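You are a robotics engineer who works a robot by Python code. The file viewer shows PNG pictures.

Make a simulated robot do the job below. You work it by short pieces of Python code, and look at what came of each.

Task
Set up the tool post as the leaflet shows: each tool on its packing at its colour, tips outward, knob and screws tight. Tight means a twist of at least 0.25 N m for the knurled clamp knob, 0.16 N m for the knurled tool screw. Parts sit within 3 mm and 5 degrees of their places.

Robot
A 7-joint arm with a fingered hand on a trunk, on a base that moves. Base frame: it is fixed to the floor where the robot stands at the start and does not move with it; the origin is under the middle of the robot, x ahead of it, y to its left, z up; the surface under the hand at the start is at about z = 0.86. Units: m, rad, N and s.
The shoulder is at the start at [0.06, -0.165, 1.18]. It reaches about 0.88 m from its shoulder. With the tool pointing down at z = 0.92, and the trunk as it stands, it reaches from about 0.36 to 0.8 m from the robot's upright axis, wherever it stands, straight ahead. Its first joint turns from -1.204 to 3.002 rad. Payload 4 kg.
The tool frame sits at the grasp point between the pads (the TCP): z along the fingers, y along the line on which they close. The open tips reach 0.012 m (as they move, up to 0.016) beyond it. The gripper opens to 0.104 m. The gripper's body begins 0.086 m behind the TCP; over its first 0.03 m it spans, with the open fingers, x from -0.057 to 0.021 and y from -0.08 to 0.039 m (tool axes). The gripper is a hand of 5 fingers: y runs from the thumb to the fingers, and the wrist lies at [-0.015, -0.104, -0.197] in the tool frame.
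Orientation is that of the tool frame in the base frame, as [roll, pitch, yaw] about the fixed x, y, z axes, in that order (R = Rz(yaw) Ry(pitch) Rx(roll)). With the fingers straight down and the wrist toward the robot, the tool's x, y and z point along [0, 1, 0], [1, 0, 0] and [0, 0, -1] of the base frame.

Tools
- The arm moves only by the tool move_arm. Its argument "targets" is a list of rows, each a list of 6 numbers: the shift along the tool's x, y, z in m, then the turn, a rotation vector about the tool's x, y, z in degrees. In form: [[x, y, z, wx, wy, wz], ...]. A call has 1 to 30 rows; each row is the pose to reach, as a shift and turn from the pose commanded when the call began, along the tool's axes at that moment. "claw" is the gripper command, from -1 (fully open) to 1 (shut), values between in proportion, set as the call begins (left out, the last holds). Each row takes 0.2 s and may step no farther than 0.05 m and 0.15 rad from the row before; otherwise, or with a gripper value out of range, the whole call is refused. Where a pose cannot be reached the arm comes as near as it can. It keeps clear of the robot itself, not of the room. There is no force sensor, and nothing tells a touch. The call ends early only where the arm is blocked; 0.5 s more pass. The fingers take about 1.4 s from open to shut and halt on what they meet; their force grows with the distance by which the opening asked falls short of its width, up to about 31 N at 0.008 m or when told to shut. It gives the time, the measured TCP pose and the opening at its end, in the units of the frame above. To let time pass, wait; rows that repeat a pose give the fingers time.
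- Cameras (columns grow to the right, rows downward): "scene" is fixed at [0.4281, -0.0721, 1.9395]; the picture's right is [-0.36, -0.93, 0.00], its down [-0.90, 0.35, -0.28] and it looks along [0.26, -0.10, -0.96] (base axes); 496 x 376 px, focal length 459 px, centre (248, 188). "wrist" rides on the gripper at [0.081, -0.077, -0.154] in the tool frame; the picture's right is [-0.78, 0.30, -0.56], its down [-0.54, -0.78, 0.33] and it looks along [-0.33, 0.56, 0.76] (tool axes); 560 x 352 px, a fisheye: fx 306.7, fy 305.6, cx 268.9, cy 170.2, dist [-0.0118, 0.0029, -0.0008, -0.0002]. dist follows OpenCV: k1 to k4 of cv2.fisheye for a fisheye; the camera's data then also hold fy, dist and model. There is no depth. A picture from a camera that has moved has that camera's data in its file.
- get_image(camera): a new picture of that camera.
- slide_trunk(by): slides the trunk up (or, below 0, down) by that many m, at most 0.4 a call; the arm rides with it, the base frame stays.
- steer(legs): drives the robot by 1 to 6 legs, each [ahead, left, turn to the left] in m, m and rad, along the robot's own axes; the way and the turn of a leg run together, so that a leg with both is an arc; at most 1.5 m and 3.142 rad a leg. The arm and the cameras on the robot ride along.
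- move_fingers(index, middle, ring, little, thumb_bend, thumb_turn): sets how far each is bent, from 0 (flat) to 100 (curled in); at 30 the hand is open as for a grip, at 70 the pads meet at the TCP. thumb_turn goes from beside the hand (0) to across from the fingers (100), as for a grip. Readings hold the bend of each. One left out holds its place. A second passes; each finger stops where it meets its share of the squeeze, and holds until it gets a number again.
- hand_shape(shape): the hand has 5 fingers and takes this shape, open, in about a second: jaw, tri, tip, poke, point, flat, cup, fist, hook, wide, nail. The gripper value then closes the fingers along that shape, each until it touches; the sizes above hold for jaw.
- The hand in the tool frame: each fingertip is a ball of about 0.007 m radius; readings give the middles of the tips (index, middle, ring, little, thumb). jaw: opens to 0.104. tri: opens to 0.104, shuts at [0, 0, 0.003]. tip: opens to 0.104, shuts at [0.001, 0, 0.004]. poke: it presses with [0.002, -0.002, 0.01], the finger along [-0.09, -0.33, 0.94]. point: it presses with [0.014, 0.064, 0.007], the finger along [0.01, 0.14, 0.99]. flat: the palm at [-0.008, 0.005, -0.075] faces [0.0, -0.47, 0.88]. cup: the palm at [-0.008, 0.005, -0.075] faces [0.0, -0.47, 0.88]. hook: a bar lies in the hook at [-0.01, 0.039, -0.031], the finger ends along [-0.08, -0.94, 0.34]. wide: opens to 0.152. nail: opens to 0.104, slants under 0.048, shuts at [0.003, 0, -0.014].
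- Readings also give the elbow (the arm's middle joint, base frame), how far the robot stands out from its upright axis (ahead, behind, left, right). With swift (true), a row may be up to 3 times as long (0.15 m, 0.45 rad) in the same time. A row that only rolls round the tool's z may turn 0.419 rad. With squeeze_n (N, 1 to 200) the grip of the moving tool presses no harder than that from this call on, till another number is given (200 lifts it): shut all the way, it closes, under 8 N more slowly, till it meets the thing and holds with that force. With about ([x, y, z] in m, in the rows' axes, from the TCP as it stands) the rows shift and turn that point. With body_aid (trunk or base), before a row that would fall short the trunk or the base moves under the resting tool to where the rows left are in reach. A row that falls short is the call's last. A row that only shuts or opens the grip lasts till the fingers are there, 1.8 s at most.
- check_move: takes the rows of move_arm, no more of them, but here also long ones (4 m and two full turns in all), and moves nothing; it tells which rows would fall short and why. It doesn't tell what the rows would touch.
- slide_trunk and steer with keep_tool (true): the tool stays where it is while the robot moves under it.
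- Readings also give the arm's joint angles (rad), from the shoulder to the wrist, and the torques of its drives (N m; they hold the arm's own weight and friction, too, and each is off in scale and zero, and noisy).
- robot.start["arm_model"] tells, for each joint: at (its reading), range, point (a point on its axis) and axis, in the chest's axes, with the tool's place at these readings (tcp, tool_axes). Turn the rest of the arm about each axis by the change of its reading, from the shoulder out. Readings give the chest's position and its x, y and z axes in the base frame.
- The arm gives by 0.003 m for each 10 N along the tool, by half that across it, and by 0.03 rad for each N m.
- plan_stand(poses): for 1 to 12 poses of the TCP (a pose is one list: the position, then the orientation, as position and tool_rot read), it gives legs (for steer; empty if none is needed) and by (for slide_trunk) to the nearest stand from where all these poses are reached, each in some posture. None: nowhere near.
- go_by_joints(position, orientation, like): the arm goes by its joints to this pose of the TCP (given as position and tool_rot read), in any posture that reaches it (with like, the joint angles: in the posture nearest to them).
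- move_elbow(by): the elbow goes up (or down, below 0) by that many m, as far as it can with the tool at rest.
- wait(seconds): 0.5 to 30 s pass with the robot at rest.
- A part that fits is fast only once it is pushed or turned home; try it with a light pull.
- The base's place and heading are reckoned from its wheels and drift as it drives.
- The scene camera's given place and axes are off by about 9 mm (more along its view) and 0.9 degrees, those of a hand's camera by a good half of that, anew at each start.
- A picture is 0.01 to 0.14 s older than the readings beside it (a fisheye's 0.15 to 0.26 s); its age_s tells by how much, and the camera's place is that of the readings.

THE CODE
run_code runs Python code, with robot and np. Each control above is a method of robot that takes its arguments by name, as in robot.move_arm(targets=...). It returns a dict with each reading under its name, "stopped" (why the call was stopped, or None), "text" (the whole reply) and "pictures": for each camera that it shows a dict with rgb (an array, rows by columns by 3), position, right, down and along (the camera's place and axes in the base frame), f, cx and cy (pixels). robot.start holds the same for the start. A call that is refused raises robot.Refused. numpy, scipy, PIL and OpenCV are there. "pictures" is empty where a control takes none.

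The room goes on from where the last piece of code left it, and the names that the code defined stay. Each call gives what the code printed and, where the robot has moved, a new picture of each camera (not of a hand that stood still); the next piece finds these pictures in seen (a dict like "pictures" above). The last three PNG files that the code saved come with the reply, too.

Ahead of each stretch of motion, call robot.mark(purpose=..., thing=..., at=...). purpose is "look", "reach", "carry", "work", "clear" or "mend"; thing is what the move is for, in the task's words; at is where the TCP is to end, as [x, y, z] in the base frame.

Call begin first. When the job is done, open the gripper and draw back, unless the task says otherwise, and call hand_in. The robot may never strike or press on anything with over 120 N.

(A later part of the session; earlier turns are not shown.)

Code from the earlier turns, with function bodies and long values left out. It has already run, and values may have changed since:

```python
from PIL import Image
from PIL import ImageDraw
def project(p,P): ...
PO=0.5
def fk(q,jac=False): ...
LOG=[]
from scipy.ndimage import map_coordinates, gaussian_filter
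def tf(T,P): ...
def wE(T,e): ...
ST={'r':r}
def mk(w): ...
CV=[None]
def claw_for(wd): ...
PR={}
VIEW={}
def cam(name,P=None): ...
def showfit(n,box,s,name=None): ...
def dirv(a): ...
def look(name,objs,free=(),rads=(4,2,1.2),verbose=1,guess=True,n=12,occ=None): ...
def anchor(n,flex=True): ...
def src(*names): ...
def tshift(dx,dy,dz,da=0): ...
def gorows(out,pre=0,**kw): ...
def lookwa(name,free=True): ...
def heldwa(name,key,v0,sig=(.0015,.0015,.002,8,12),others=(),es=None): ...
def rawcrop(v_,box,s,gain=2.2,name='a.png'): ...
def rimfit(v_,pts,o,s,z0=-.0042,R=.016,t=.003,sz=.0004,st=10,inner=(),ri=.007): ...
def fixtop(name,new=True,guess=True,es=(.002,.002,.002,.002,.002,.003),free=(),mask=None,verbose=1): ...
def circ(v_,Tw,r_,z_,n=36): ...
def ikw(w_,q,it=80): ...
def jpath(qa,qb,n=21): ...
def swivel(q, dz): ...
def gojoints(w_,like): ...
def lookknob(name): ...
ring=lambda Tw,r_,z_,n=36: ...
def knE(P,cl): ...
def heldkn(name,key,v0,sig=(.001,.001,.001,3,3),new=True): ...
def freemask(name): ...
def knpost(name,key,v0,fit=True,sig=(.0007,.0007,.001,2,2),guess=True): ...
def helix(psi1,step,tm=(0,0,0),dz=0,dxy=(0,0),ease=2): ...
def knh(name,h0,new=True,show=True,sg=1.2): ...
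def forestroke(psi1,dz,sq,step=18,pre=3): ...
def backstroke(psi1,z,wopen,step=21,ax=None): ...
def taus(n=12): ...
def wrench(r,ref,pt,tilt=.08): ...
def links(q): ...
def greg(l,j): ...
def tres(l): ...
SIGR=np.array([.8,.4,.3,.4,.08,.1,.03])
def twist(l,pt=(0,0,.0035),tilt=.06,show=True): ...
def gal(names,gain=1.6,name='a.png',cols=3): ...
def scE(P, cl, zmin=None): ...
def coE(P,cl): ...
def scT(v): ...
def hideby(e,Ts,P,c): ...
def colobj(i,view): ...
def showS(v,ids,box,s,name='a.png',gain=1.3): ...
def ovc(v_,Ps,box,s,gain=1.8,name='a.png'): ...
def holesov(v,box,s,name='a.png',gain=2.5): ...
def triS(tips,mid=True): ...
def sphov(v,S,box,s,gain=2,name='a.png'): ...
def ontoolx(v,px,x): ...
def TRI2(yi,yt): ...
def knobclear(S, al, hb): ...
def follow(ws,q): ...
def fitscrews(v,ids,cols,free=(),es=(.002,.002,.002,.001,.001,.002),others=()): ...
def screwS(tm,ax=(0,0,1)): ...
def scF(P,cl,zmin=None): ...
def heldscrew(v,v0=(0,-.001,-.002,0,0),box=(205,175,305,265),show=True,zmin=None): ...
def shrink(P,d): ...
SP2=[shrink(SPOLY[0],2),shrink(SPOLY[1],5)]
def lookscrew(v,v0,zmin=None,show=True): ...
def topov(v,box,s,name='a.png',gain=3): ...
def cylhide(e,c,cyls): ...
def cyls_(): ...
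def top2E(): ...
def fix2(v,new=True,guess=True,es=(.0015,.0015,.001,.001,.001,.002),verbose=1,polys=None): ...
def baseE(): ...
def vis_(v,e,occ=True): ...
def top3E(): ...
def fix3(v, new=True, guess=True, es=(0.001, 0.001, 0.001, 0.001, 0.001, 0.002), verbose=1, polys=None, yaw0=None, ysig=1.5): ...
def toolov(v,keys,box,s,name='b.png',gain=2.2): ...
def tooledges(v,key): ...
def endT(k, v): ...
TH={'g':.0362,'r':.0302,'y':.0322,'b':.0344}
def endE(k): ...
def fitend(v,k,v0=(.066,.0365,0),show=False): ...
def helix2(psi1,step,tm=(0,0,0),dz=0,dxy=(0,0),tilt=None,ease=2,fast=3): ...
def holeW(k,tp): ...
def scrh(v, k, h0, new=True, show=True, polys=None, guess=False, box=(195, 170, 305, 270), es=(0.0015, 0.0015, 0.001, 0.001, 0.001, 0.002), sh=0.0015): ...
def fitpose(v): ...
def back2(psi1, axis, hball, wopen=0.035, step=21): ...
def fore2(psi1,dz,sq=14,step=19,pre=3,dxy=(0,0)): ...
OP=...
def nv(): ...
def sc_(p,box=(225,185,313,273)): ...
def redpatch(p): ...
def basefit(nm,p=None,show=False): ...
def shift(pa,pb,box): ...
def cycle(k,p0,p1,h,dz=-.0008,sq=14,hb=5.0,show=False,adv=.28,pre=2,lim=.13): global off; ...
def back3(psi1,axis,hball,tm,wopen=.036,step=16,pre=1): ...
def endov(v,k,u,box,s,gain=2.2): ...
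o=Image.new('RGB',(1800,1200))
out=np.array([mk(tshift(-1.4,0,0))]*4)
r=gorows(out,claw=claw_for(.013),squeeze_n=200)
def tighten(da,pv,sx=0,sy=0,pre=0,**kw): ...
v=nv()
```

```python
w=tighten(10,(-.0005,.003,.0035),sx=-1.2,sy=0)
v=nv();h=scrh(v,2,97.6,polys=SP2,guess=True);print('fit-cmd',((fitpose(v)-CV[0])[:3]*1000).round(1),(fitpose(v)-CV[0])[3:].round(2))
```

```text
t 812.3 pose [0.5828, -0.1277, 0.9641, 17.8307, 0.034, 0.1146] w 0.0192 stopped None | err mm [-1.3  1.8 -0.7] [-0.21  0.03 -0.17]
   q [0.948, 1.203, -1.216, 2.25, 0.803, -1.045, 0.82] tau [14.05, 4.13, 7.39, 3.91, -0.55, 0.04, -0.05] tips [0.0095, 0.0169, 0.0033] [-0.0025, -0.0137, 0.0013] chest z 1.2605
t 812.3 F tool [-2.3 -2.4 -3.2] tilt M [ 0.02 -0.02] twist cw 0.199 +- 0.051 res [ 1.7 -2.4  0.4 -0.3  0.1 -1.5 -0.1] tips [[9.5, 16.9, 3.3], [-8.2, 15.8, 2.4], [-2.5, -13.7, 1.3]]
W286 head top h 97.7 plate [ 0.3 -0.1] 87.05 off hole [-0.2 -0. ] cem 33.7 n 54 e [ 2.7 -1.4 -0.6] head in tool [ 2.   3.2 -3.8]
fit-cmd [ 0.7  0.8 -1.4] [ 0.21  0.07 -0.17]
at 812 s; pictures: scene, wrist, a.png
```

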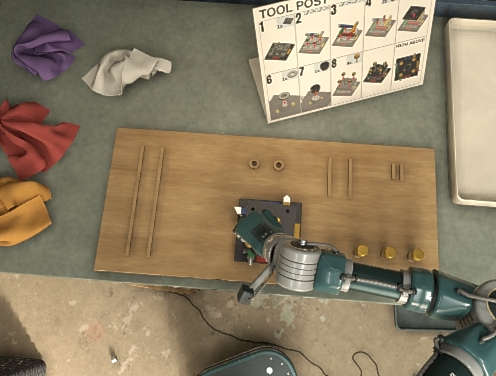

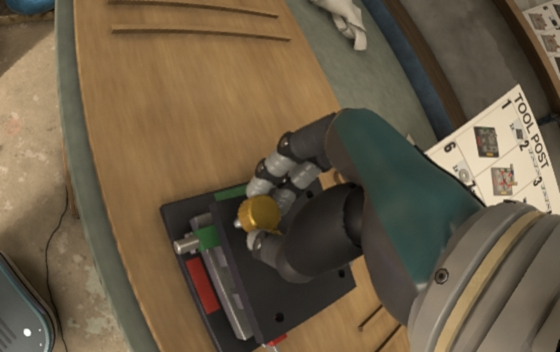

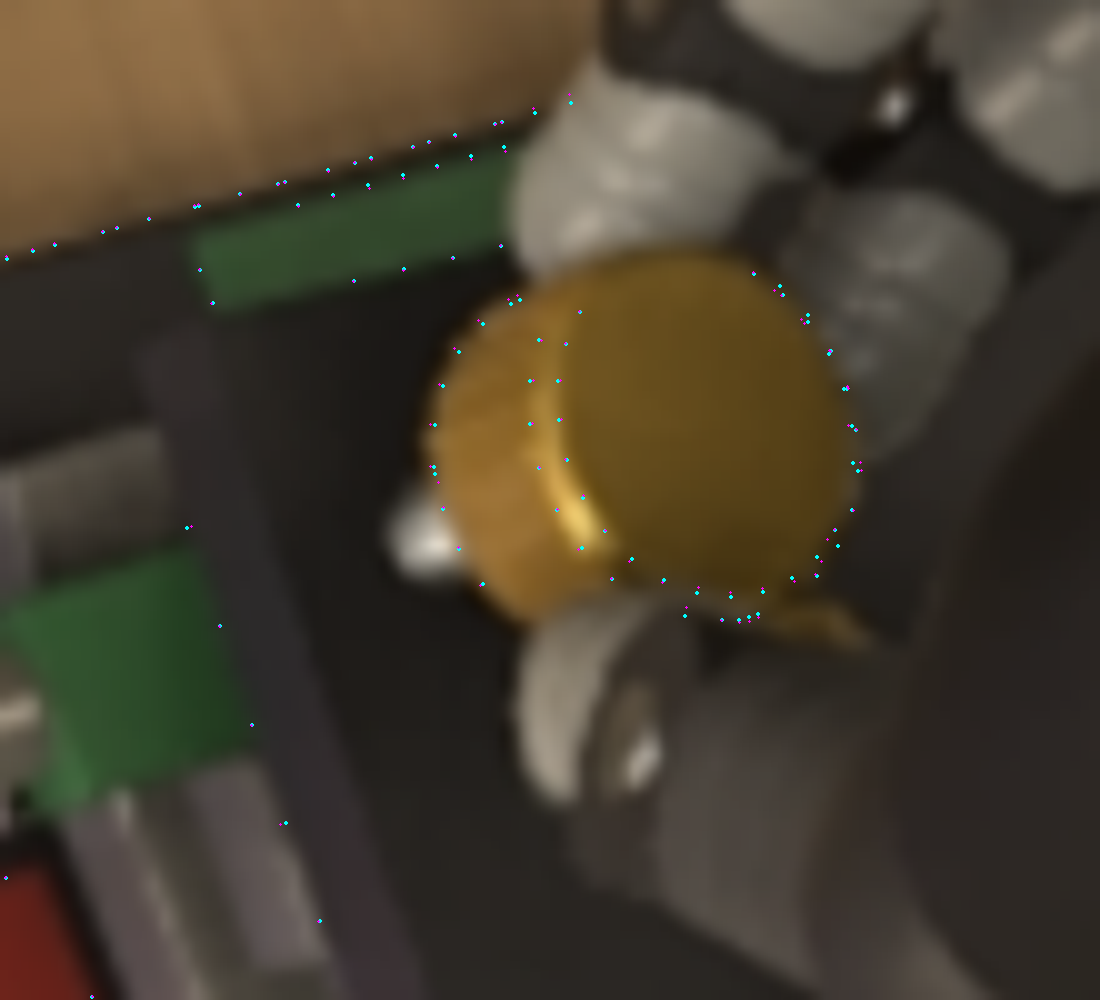

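```python
def unwrap(v,a0=None,span=150,key=None):
    P0=PR[key or 'sh'+v];c=cam(v);d=c['position']-P0;ac=np.degrees(np.arctan2(d[1],d[0]));a0=ac if a0 is None else a0
    A=np.radians(np.arange(a0-span/2,a0+span/2,.5));zz=np.linspace(-.002,-.013,23)
    G=P0+np.stack([.0126*np.cos(A)[None]+0*zz[:,None],.0126*np.sin(A)[None]+0*zz[:,None],zz[:,None]+0*A[None]],-1)
    uv=project(c,G.reshape(-1,3));g=VIEW[v]['p']['f32'][...,:2].mean(2)
    return map_coordinates(g,[uv[:,1]-PO,uv[:,0]-PO],order=3).reshape(G.shape[:2]),np.degrees(A),ac
def unwshow(vs,a0,span=170,name='a.png'):
    rows=[]
    for v_ in vs:
        U,A,ac=unwrap(v_,a0,span);U=np.log(np.maximum(U,1));U=U-gaussian_filter(U,(0,10));rows+= [np.clip(128+U*1500,0,255),np.full((2,U.shape[1]),255)];print(v_,round(ac,1))
    a=np.concatenate(rows).astype(np.uint8);Image.fromarray(a).resize((a.shape[1]*5,a.shape[0]*5),Image.BICUBIC).save(name)
unwshow(['W275','W276','W277'],None);unwshow(['W279','W280','W281','W283','W284','W285','W286'],170,name='b.png')
```

```text
W275 -138.3
W276 -138.2
W277 -137.7
W279 -174.2
W280 -174.1
W281 170.9
W283 178.0
W284 179.5
W285 165.9
W286 156.3
at 812 s; pictures: a.png, b.png
```

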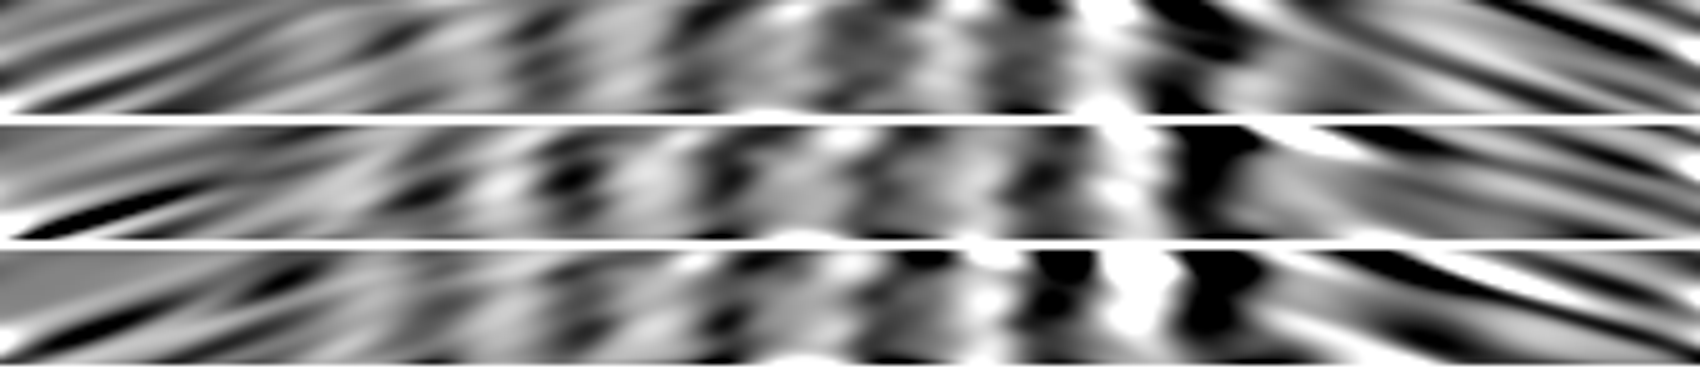

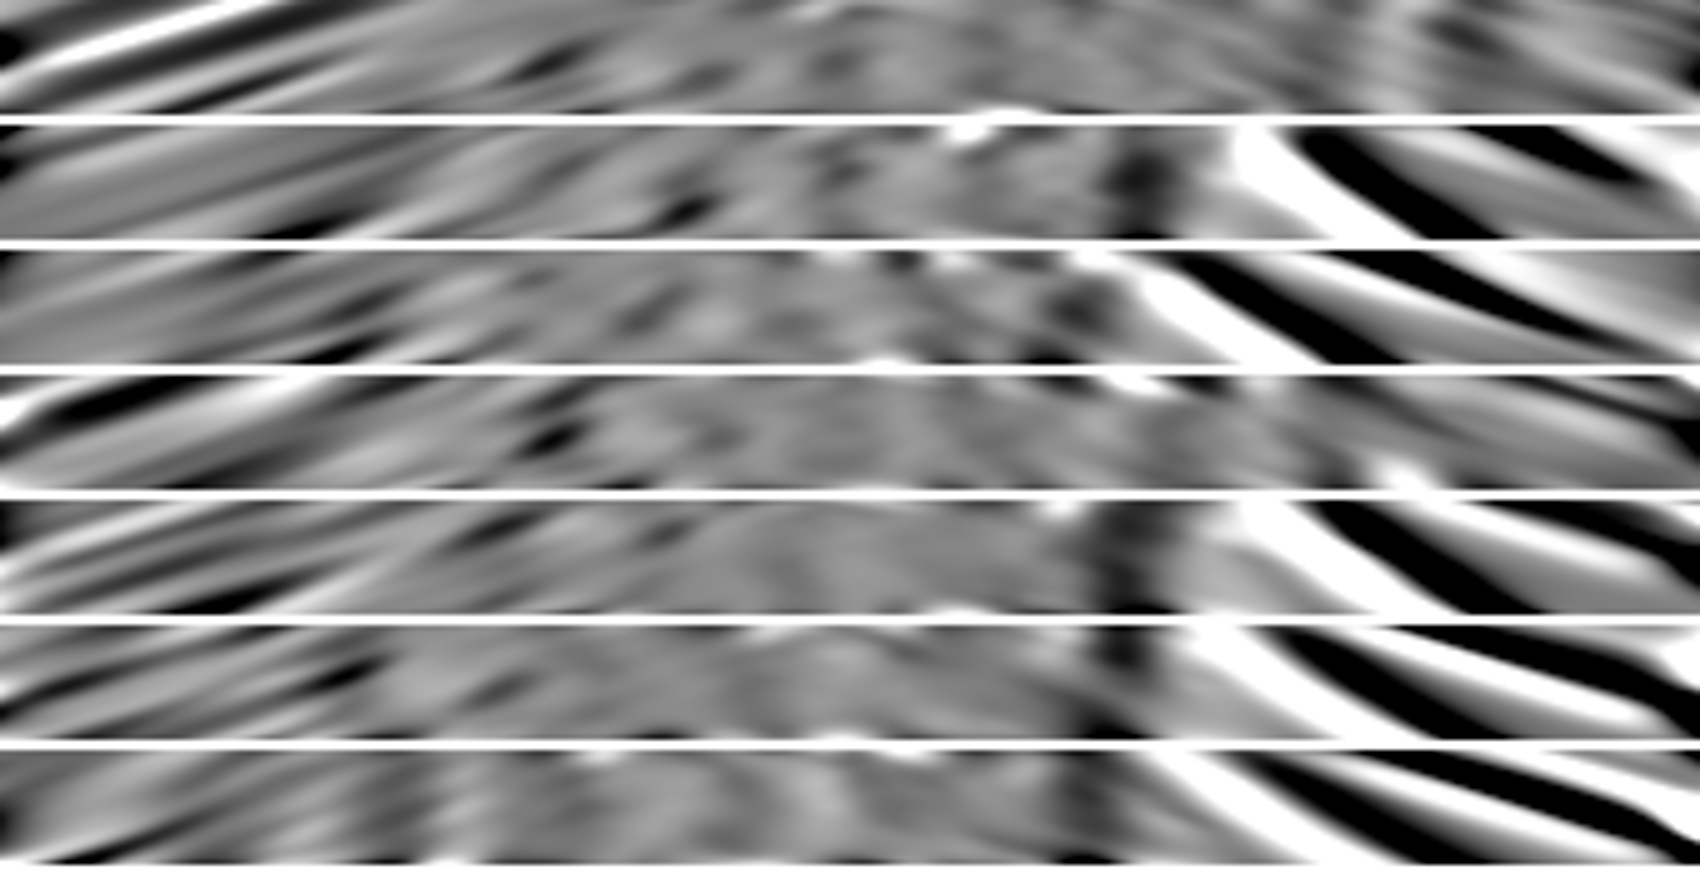

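```python
w=tighten(12,(.001,.003,.0035),sx=0.3,sy=-.5,pre=1,claw=claw_for(.0095))
v=nv();look(v,[],n=40);h=scrh(v,2,97.6,polys=SP2,new=False);print('fit-cmd',((fitpose(v)-CV[0])[:3]*1000).round(1),(fitpose(v)-CV[0])[3:].round(2),ST['r']['width'])
unwshow(['W284','W285','W286',v],160,name='b.png')
```

```text
t 813.6 pose [0.5828, -0.1266, 0.966, 6.0848, -0.435, 0.0573] w 0.0189 stopped None | err mm [-0.4  2.1  1.2] [ 0.04 -0.44 -0.23]
   q [0.92, 1.157, -1.199, 2.295, 0.663, -1.213, 1.077] tau [14.38, 4.26, 7.2, 4.42, -0.62, -0.44, -0.06] tips [0.0082, 0.0178, 0.0022] [-0.0028, -0.0145, 0.0008] chest z 1.2598
t 813.6 F tool [-3.1 -3.1 -4.1] tilt M [ 0.02 -0.03] twist cw 0.232 +- 0.051 res [ 2.1 -3.   0.3 -0.5  0.2 -1.8 -0.2] tips [[8.2, 17.8, 2.2], [-10.8, 14.8, 3.4], [-2.8, -14.5, 0.8]]
W287 head top h 97.6 plate [-0.1 -0.2] 86.99 off hole [0.  0.1] cem 29.0 n 51 e [ 2.4 -1.3  0.9] head in tool [ 2.2  3.8 -3.2]
fit-cmd [ 0.4  0.6 -0.9] [ 0.47 -0.35 -0.25] 0.0189
W284 179.5
W285 165.9
W286 156.3
W287 145.1
at 814 s; pictures: scene, wrist, a.png, b.png
```

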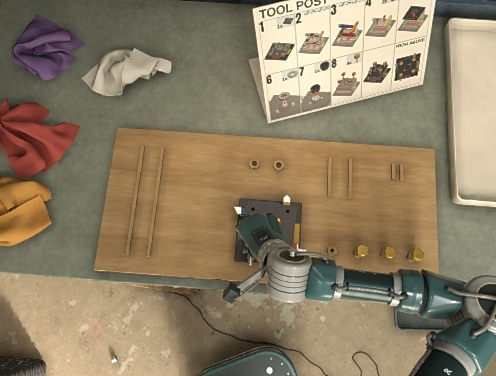

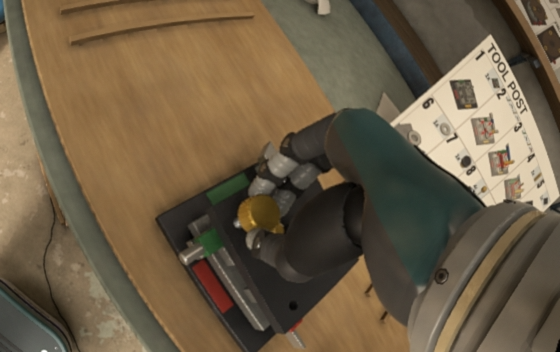

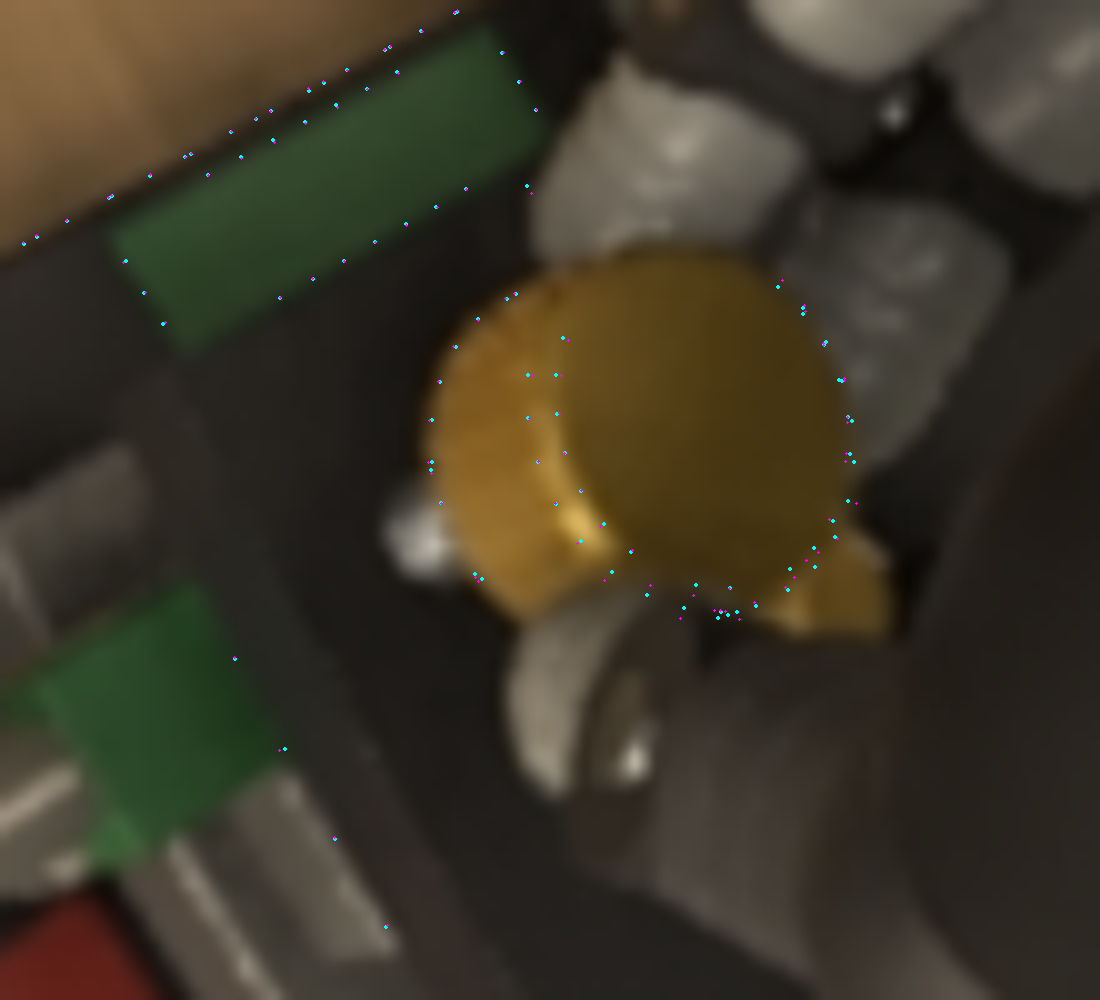

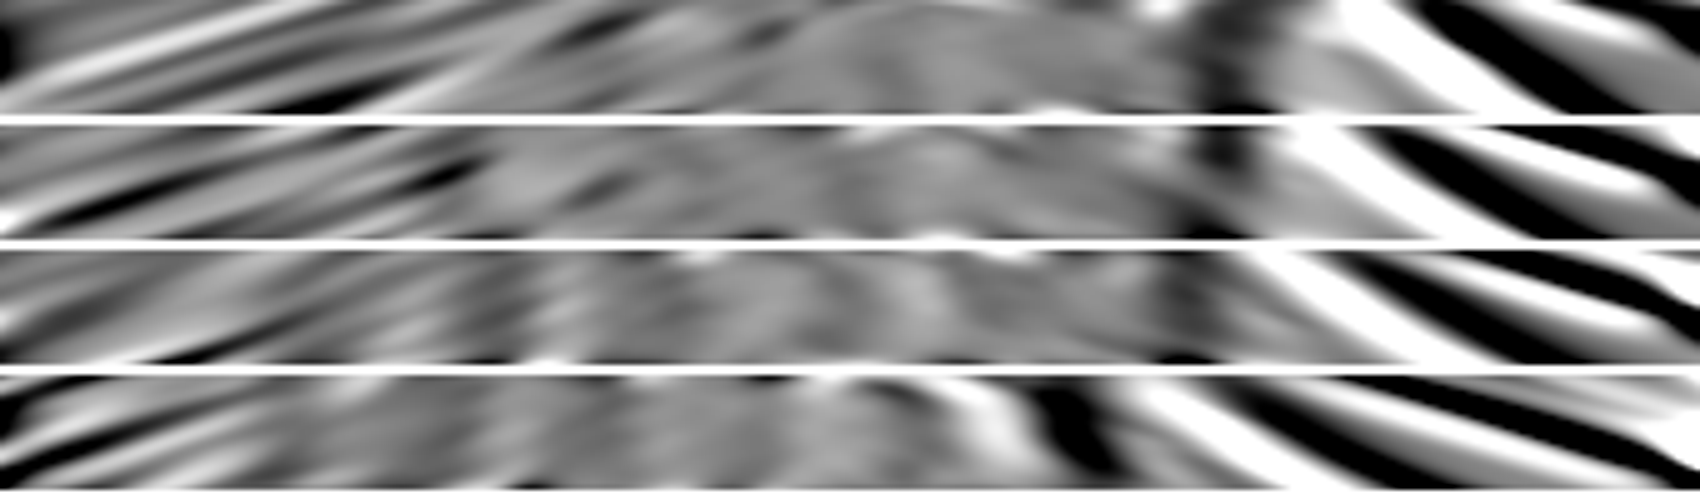

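```python
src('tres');print(SIGR)
rr=[robot.check_move(targets=[[0,0,0,0,0,0]]) for i in range(4)]
for x in rr: print({k:x.get(k) for k in('t','joint torques','width')})
print(rr[0].keys())
q=np.array(ST['r']['joint angles']);p_,R_,J,ps=fk(q,True);Jp=np.r_[R_.T@(J[:3]+np.cross(J[3:].T,R_@np.array([0,0,.0035])).T),R_.T@J[3:]];print(Jp.T.round(3))
for l in LOG[-45:]: print(l['t'],round(l['width']*1000),np.round(l['joint angles'],2)[[0,4,6]],tres(l).round(2))
```

```text
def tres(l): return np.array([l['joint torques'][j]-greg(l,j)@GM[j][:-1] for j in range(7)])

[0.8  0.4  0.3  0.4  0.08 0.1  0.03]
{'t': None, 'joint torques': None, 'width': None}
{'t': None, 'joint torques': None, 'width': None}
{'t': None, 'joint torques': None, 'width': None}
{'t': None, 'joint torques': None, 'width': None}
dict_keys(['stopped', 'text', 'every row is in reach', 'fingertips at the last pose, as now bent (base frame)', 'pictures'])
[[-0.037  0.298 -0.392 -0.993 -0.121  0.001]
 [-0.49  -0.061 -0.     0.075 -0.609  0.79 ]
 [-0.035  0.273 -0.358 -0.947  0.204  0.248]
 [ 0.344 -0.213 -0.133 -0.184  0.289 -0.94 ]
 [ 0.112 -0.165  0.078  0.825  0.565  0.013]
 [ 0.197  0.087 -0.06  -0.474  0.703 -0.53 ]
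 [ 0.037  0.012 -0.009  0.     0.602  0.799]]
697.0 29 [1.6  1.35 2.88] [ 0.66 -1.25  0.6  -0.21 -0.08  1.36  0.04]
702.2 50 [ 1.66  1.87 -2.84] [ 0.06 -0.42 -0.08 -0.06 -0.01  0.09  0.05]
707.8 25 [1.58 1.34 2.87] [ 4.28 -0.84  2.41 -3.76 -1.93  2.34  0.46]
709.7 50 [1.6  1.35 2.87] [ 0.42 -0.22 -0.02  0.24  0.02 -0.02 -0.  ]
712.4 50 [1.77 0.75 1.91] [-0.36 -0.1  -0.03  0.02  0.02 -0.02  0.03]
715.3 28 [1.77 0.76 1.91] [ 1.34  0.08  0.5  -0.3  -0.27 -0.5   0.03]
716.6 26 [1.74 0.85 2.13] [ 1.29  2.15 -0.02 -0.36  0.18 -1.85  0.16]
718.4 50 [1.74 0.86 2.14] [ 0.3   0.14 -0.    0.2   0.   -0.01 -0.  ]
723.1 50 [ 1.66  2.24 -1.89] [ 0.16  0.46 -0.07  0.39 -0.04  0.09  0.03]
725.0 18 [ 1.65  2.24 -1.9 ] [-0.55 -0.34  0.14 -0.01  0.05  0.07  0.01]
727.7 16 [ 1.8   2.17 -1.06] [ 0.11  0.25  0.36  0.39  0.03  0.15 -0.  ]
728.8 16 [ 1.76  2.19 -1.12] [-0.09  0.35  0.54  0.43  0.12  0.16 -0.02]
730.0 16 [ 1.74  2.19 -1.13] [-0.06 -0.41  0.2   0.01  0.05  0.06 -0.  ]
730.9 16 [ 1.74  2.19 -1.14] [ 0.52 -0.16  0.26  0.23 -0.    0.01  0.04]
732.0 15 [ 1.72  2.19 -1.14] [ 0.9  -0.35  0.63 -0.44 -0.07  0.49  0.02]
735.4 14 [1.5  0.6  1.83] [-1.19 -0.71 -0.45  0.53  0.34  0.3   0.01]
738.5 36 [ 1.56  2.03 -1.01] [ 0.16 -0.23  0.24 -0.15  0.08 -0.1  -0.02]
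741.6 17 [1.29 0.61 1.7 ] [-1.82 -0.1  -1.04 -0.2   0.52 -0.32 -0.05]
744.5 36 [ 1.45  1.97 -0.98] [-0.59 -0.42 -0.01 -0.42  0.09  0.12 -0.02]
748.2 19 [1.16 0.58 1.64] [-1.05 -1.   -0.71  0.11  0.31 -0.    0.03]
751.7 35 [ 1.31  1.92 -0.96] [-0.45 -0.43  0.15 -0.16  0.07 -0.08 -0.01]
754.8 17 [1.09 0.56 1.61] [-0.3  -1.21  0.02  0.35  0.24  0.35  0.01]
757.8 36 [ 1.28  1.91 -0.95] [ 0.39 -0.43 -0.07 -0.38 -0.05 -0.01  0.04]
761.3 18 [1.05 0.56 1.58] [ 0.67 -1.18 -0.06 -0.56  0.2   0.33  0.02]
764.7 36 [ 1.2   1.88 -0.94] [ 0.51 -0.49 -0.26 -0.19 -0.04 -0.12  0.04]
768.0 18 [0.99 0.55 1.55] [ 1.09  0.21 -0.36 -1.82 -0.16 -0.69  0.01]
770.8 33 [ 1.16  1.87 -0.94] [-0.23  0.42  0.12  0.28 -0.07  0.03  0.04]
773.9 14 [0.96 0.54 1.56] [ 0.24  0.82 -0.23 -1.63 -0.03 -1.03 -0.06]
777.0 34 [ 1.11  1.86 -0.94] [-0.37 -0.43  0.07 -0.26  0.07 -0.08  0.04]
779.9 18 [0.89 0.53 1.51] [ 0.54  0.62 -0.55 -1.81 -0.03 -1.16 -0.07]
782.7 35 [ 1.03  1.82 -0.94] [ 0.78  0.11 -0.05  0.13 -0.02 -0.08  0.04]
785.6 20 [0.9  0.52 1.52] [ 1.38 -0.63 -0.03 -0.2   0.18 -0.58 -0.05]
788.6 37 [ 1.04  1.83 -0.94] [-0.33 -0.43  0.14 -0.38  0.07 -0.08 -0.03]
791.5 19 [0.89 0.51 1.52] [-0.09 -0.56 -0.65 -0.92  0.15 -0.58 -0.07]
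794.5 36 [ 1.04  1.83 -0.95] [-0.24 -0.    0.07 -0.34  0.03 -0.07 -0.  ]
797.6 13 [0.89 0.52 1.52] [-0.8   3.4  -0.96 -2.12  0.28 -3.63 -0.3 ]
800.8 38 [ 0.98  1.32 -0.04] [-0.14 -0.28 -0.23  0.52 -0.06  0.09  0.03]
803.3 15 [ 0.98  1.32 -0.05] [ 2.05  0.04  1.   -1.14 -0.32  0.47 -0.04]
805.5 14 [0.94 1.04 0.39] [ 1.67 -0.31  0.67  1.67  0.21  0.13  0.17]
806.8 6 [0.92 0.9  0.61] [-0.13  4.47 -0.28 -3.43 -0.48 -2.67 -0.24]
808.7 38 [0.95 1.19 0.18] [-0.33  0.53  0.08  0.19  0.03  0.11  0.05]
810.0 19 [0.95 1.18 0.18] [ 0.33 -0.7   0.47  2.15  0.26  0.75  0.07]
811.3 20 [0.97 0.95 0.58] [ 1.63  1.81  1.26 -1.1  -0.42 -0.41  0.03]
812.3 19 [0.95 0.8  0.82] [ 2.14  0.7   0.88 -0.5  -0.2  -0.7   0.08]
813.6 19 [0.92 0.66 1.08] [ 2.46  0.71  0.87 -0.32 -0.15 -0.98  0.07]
at 814 s; pictures: scene, wrist
```

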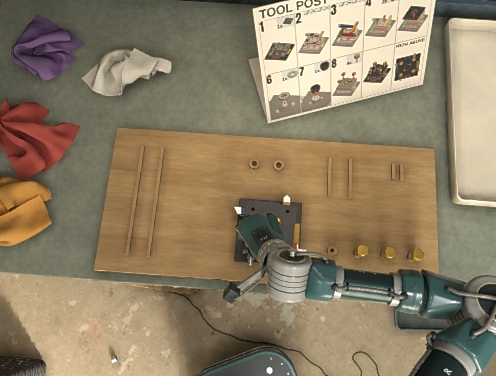

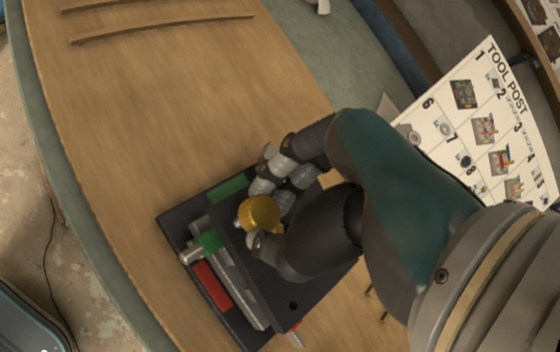

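```python
d=(fitpose(v)-CV[0])[:3]
robot.mark(purpose='work',thing='knurled tool screw',at=[float(x) for x in CV[0][:3]])
r=back3(48,holeW(2,[.0001,.0001,87.8])[:2]-np.array([0,.0003]),97.6-5.5,(-.0005,.0025,.0035),wopen=.036,step=15)
v=nv();h=scrh(v,2,97.6,polys=OP,guess=True);print('fit-cmd',((fitpose(v)-CV[0])[:3]*1000).round(1));twist(r)
```

```text
t 816.6 pose [0.5832, -0.1278, 0.965, 47.5095, 0.2058, -0.2292] w 0.0373 stopped None | err mm [-1.5 -0.3 -0.1] [-0.49  0.21 -0.23]
   q [1.002, 1.227, -1.23, 2.105, 1.297, -0.852, 0.012] tau [12.58, 2.97, 6.82, 3.86, 0.0, 1.05, -0.13] tips [0.0085, 0.0248, 0.0047] [0.0005, -0.0265, 0.0028] chest z 1.2597
W288 head top h 98.2 plate [0.2 0.1] 87.07 off hole [-0.4 -0.1] cem 52.2 n 80 e [ 2.9 -0.2 -1. ] head in tool [ 0.3  2.4 -3.5]
fit-cmd [ 1.  -0.  -0.9]
t 816.6 F tool [-0.1  0.2  0.2] tilt M [ 0. -0.] twist cw -0.020 +- 0.053 res [ 0.1 -0.1  0.   0.  -0.  -0.1  0. ] tips [[8.5, 24.8, 4.7], [-7.3, 24.4, 4.1], [0.5, -26.5, 2.8]]
at 817 s; pictures: scene, wrist, a.png
```

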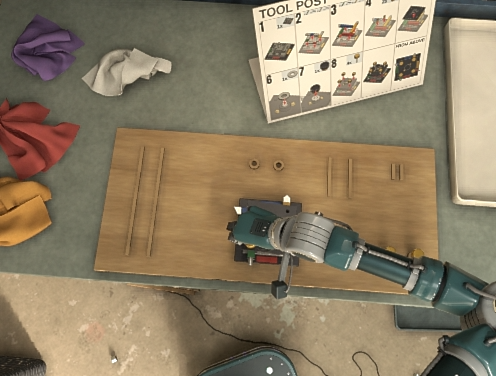

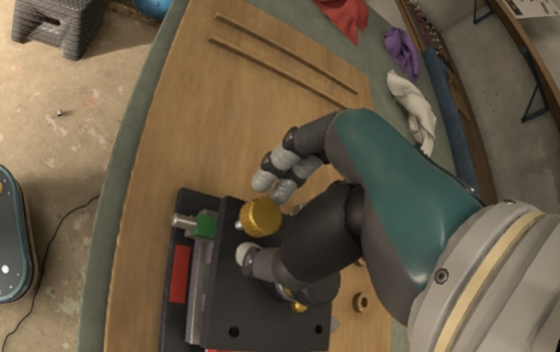

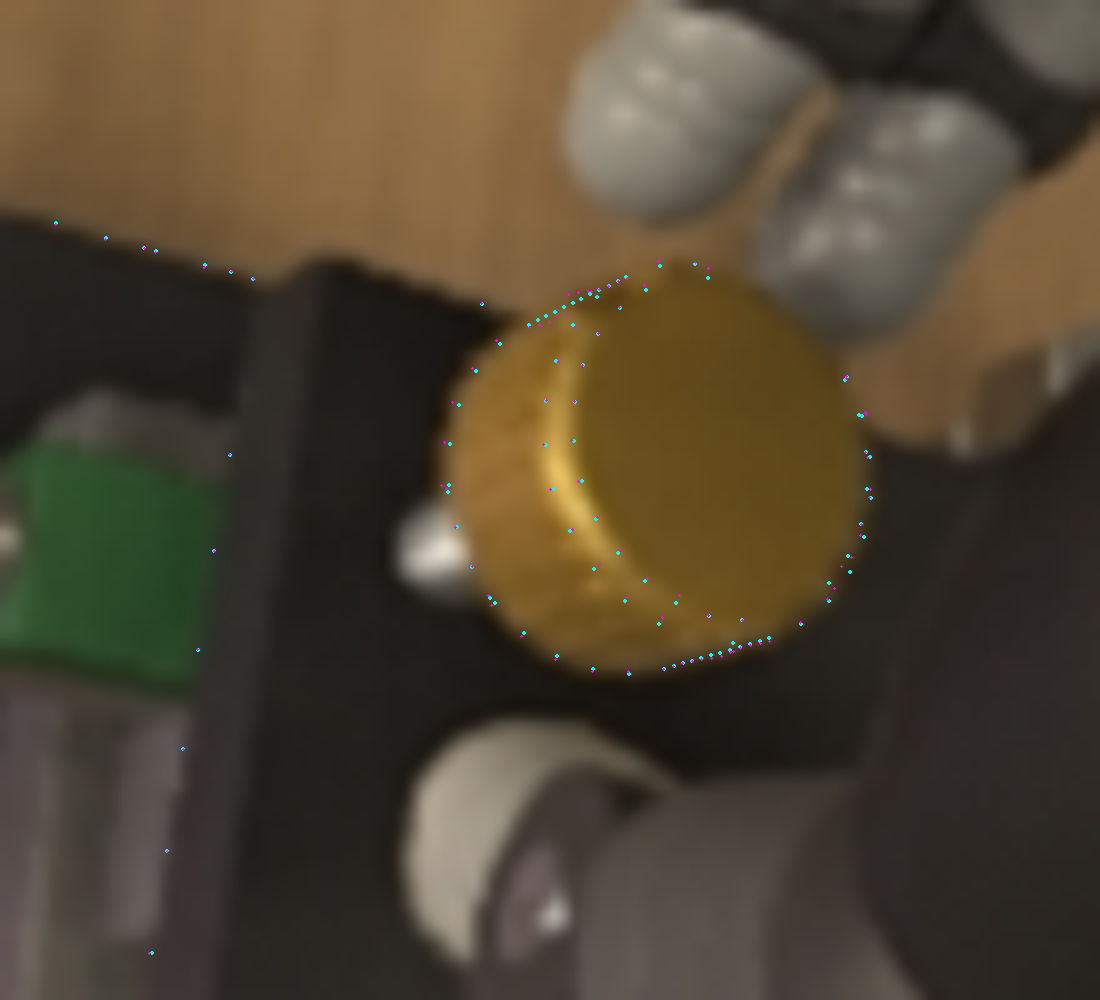

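```python
anchor(v,flex=False);vopen=v
b=CV[0].copy();c0=mk(tshift(1.0,0,0));CV[0]=c0;out=helix2(c0[3]-24,5,(-.0007,.0024,.0035),ease=1,fast=1);CV[0]=b
r=gorows(np.r_[[c0]*4,out],claw=claw_for(.0115),squeeze_n=200);twist(r,pt=(-.002,.0025,.0035));print(tres(r).round(2))
v=nv();look(v,[],n=30);h=scrh(v,2,97.6,polys=SP2,new=False);print('fit-cmd',((fitpose(v)-CV[0])[:3]*1000).round(1),(fitpose(v)-CV[0])[3:].round(2),ST['r']['width'])
unwshow(['W279','W283','W287',vopen,v],170,name='b.png')
```

```text
t 819.7 pose [0.5822, -0.1222, 0.9647, 24.2478, -0.034, -0.1146] w 0.0169 stopped None | err mm [-2.4  3.7  0.5] [ 0.47 -0.27 -0.01]
   q [0.939, 1.204, -1.215, 2.229, 0.857, -0.984, 0.684] tau [13.35, 4.64, 7.24, 2.08, -0.67, 0.02, -0.11] tips [0.0088, 0.0131, 0.0035] [-0.0063, -0.0153, 0.0012] chest z 1.264
t 819.7 F tool [-3.6 -0.9 -0.3] tilt M [0.03 0.01] twist cw 0.172 +- 0.052 res [ 1.3 -1.8  1.2 -2.   1.1 -1.  -0.2] tips [[8.8, 13.1, 3.5], [-9.0, 18.3, 4.3], [-6.3, -15.3, 1.2]]
[ 1.39  1.21  0.69 -2.36 -0.38 -0.81  0.02]
W289 head top h 97.3 plate [-0.  0.] 86.78 off hole [-0.  -0.1] cem 36.8 n 48 e [ 2.4 -1.3 -1.6] head in tool [-3.   2.6 -3.4]
fit-cmd [-0.7  2.1 -0.9] [ 0.65 -0.29 -0.09] 0.0169
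W279 -174.2
W283 178.0
W287 145.1
W288 -175.4
W289 160.4
at 820 s; pictures: scene, wrist, a.png, b.png
```

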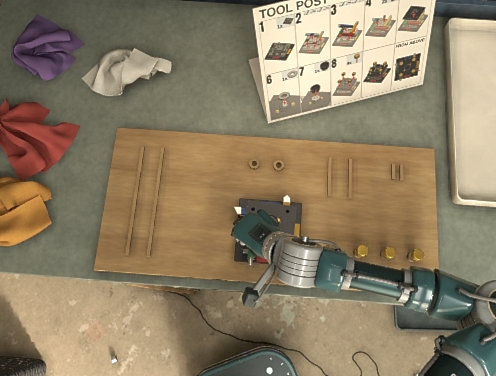

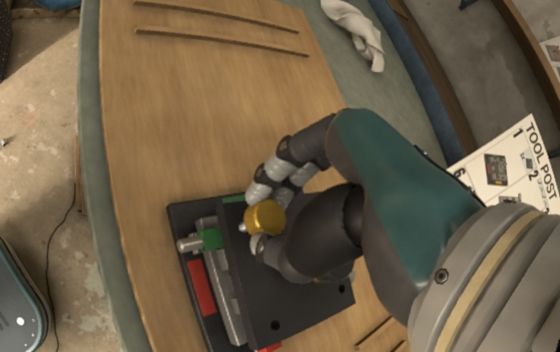

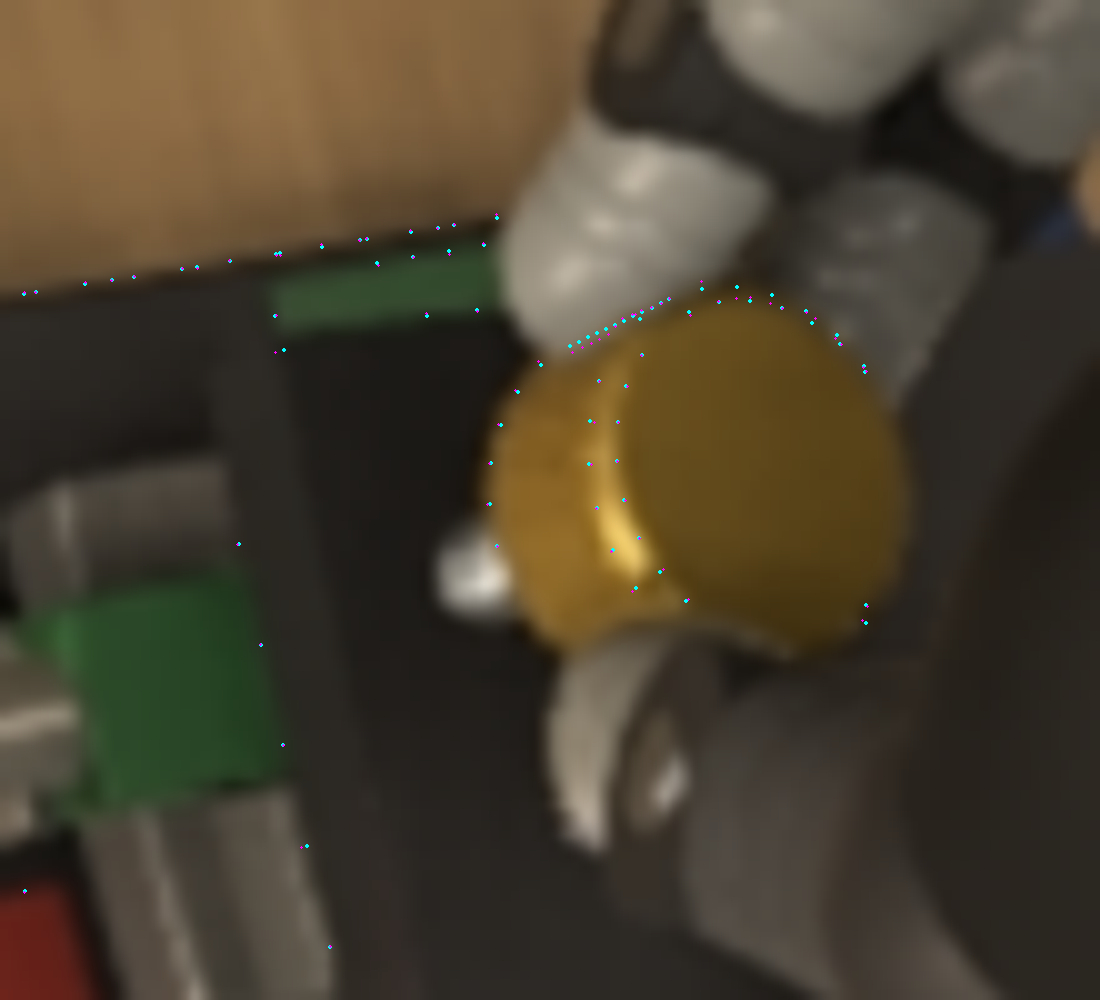

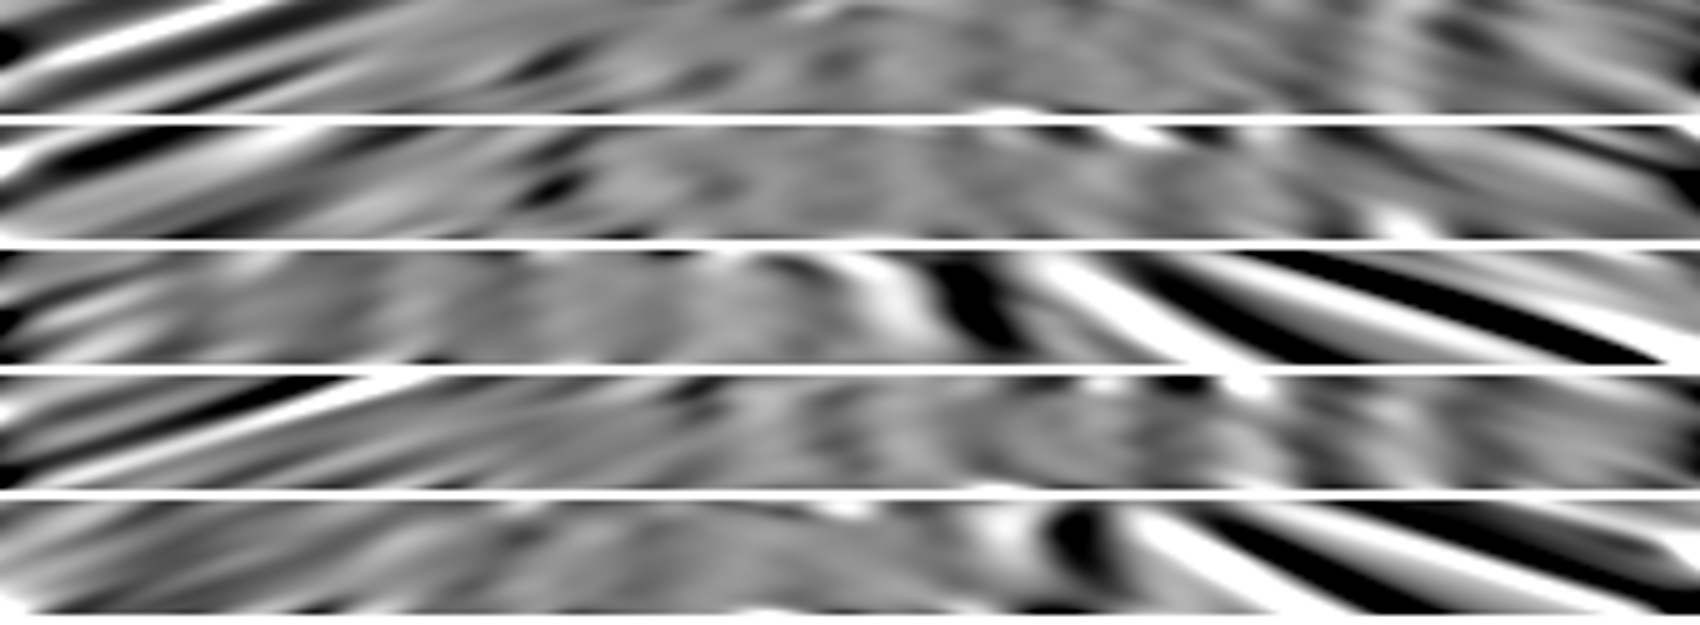

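```python
w=tighten(7,(-.003,.0026,.0035),sx=-2.5,sy=0);print(tres(ST['r']).round(2))
v=nv();look(v,[],n=30);h=scrh(v,2,97.6,polys=SP2,new=False);print('fit-cmd',((fitpose(v)-CV[0])[:3]*1000).round(1),(fitpose(v)-CV[0])[3:].round(2),ST['r']['width'])
unwshow(['W287',vopen,'W289',v],170,name='b.png')
```

```text
t 820.5 pose [0.583, -0.1262, 0.9647, 17.4296, -0.0233, 0.1146] w 0.0171 stopped None | err mm [-2.7  1.6  0.5] [ 0.65 -0.26  0.22]
   q [0.922, 1.19, -1.201, 2.25, 0.777, -1.058, 0.836] tau [12.72, 4.87, 7.21, 3.67, -0.69, 0.03, -0.03] tips [0.0109, 0.0149, 0.0041] [-0.0036, -0.0141, 0.0014] chest z 1.264
t 820.5 F tool [-2.8 -1.5 -2. ] tilt M [ 0.01 -0.01] twist cw 0.238 +- 0.051 res [ 0.2 -1.1  0.4 -0.1  0.  -0.7 -0. ] tips [[10.9, 14.9, 4.1], [-10.2, 16.3, 2.8], [-3.6, -14.1, 1.4]]
[ 0.8   1.31  0.73 -0.9  -0.33 -0.7   0.1 ]
W290 head top h 97.6 plate [ 0.1 -0.7] 85.9 off hole [ 0.1 -0.1] cem 36.6 n 52 e [ 2.3 -1.3 -1.1] head in tool [-0.2  3.3 -3.2]
fit-cmd [-0.7  1.1 -0.3] [ 1.15 -0.24  0.08] 0.0171
W287 145.1
W288 -175.4
W289 160.4
W290 155.2
at 820 s; pictures: scene, wrist, a.png, b.png
```

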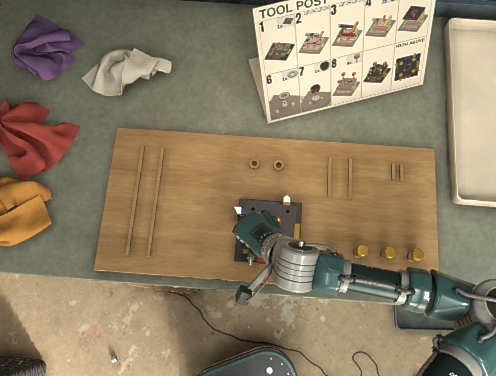

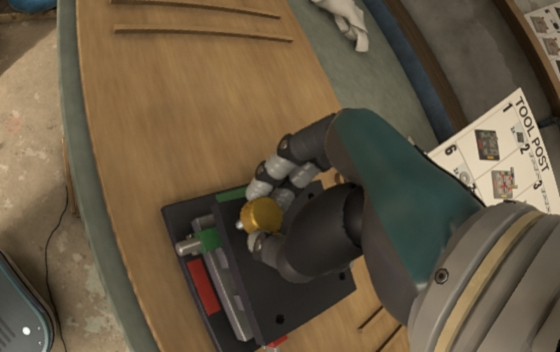

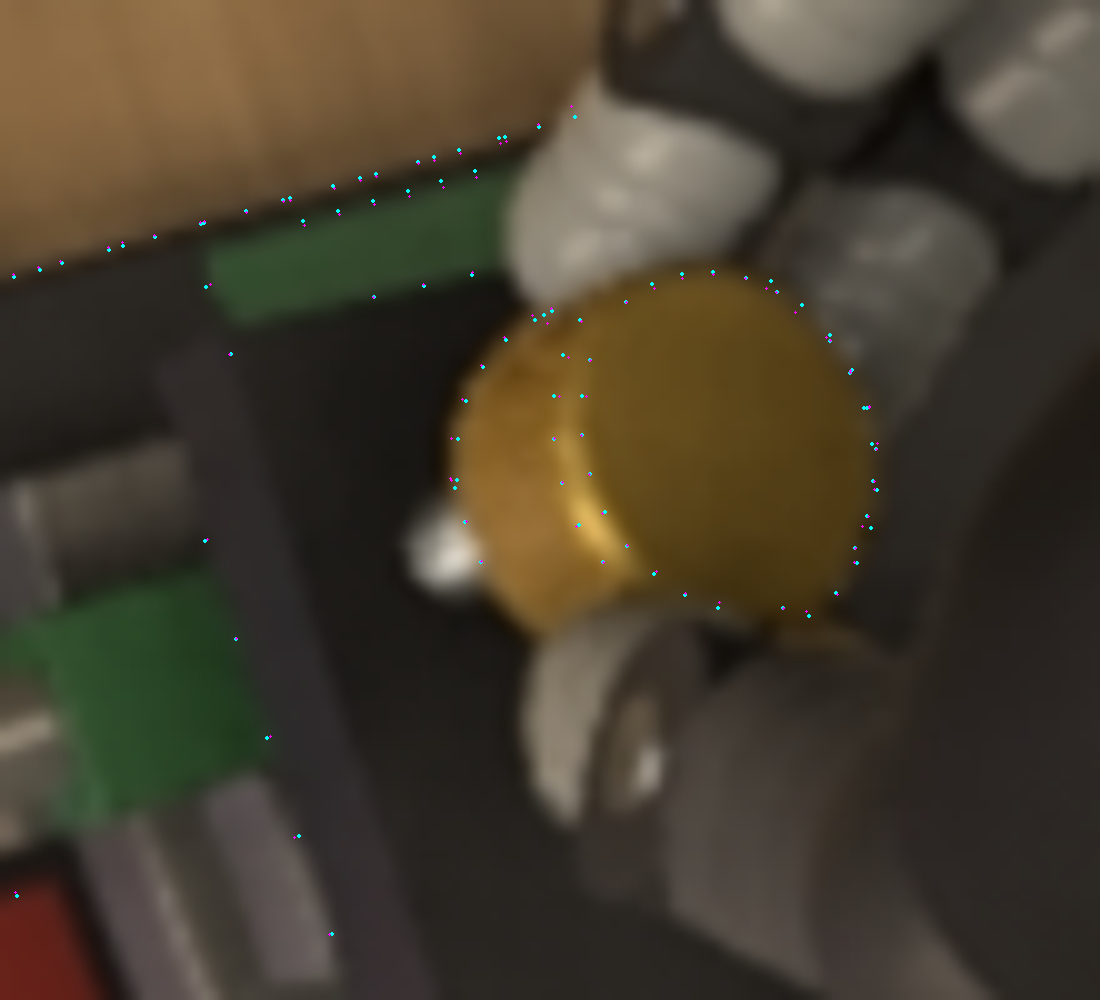

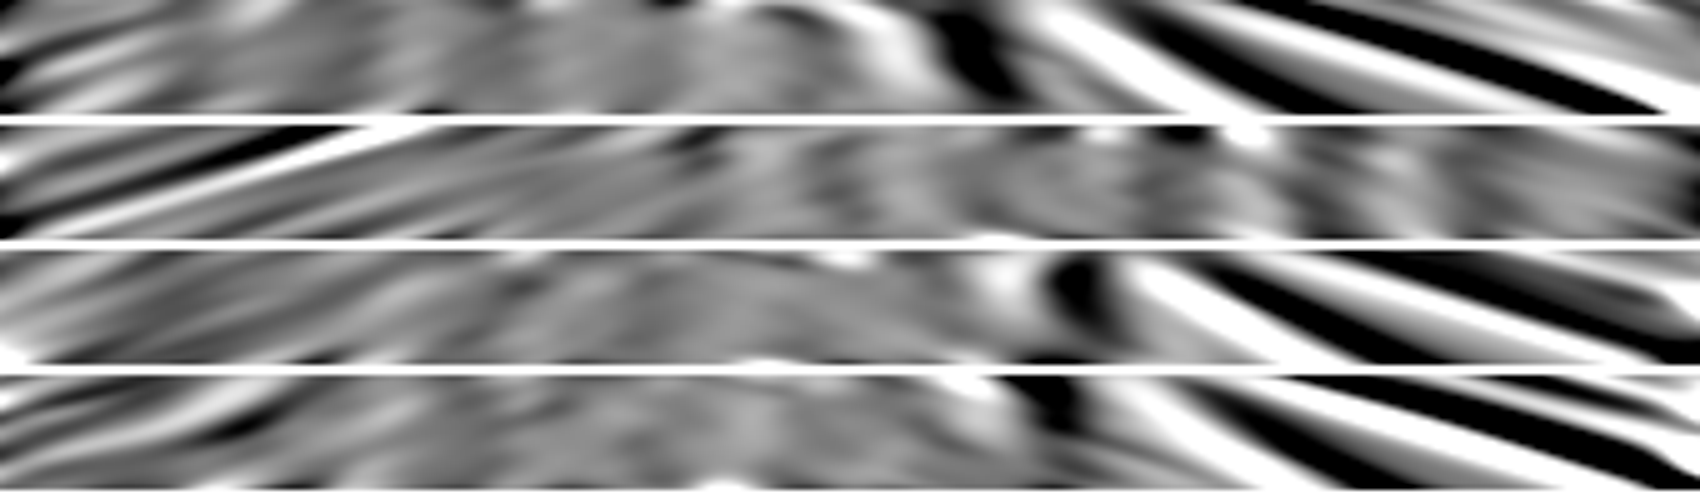

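```python
w=tighten(18,(-.0003,.003,.0035),sx=0,sy=-1.2);print(tres(ST['r']).round(2))
v=nv();look(v,[],n=30);h=scrh(v,2,97.6,polys=SP2,new=False);print('fit-cmd',((fitpose(v)-CV[0])[:3]*1000).round(1),(fitpose(v)-CV[0])[3:].round(2),ST['r']['width'])
showfit(v,(130,130,350,352),5,'b.png')
```

```text
t 822.0 pose [0.5834, -0.1302, 0.9637, -1.3635, 0.034, -0.2865] w 0.0166 stopped None | err mm [-1.1 -3.1 -0.5] [-0.14 -0.2  -0.19]
   q [0.925, 1.108, -1.21, 2.293, 0.613, -1.332, 1.208] tau [13.23, 0.23, 6.3, 7.4, 0.09, 1.9, 0.16] tips [0.0094, 0.0162, 0.0038] [-0.0023, -0.0143, 0.0025] chest z 1.2626
t 822.0 F tool [ 6.9 -0.7 -1.1] tilt M [-0.    0.01] twist cw 0.030 +- 0.054 res [ 0.9  0.6 -0.6  0.2 -0.1  0.3  0.1] tips [[9.4, 16.2, 3.8], [-9.8, 8.9, 0.3], [-2.3, -14.3, 2.5]]
[ 0.92 -3.17  0.03  2.48  0.62  1.49  0.29]
W291 head top h 97.8 plate [ 0.3 -0.2] 86.53 off hole [0.4 0.5] cem 31.5 n 55 e [ 3.8 -1.3 -0.3] head in tool [ 6.   2.3 -3.5]
fit-cmd [ 1.4 -4.  -0.4] [ 0.16 -0.19 -0.22] 0.0166
at 822 s; pictures: scene, wrist, a.png, b.png
```

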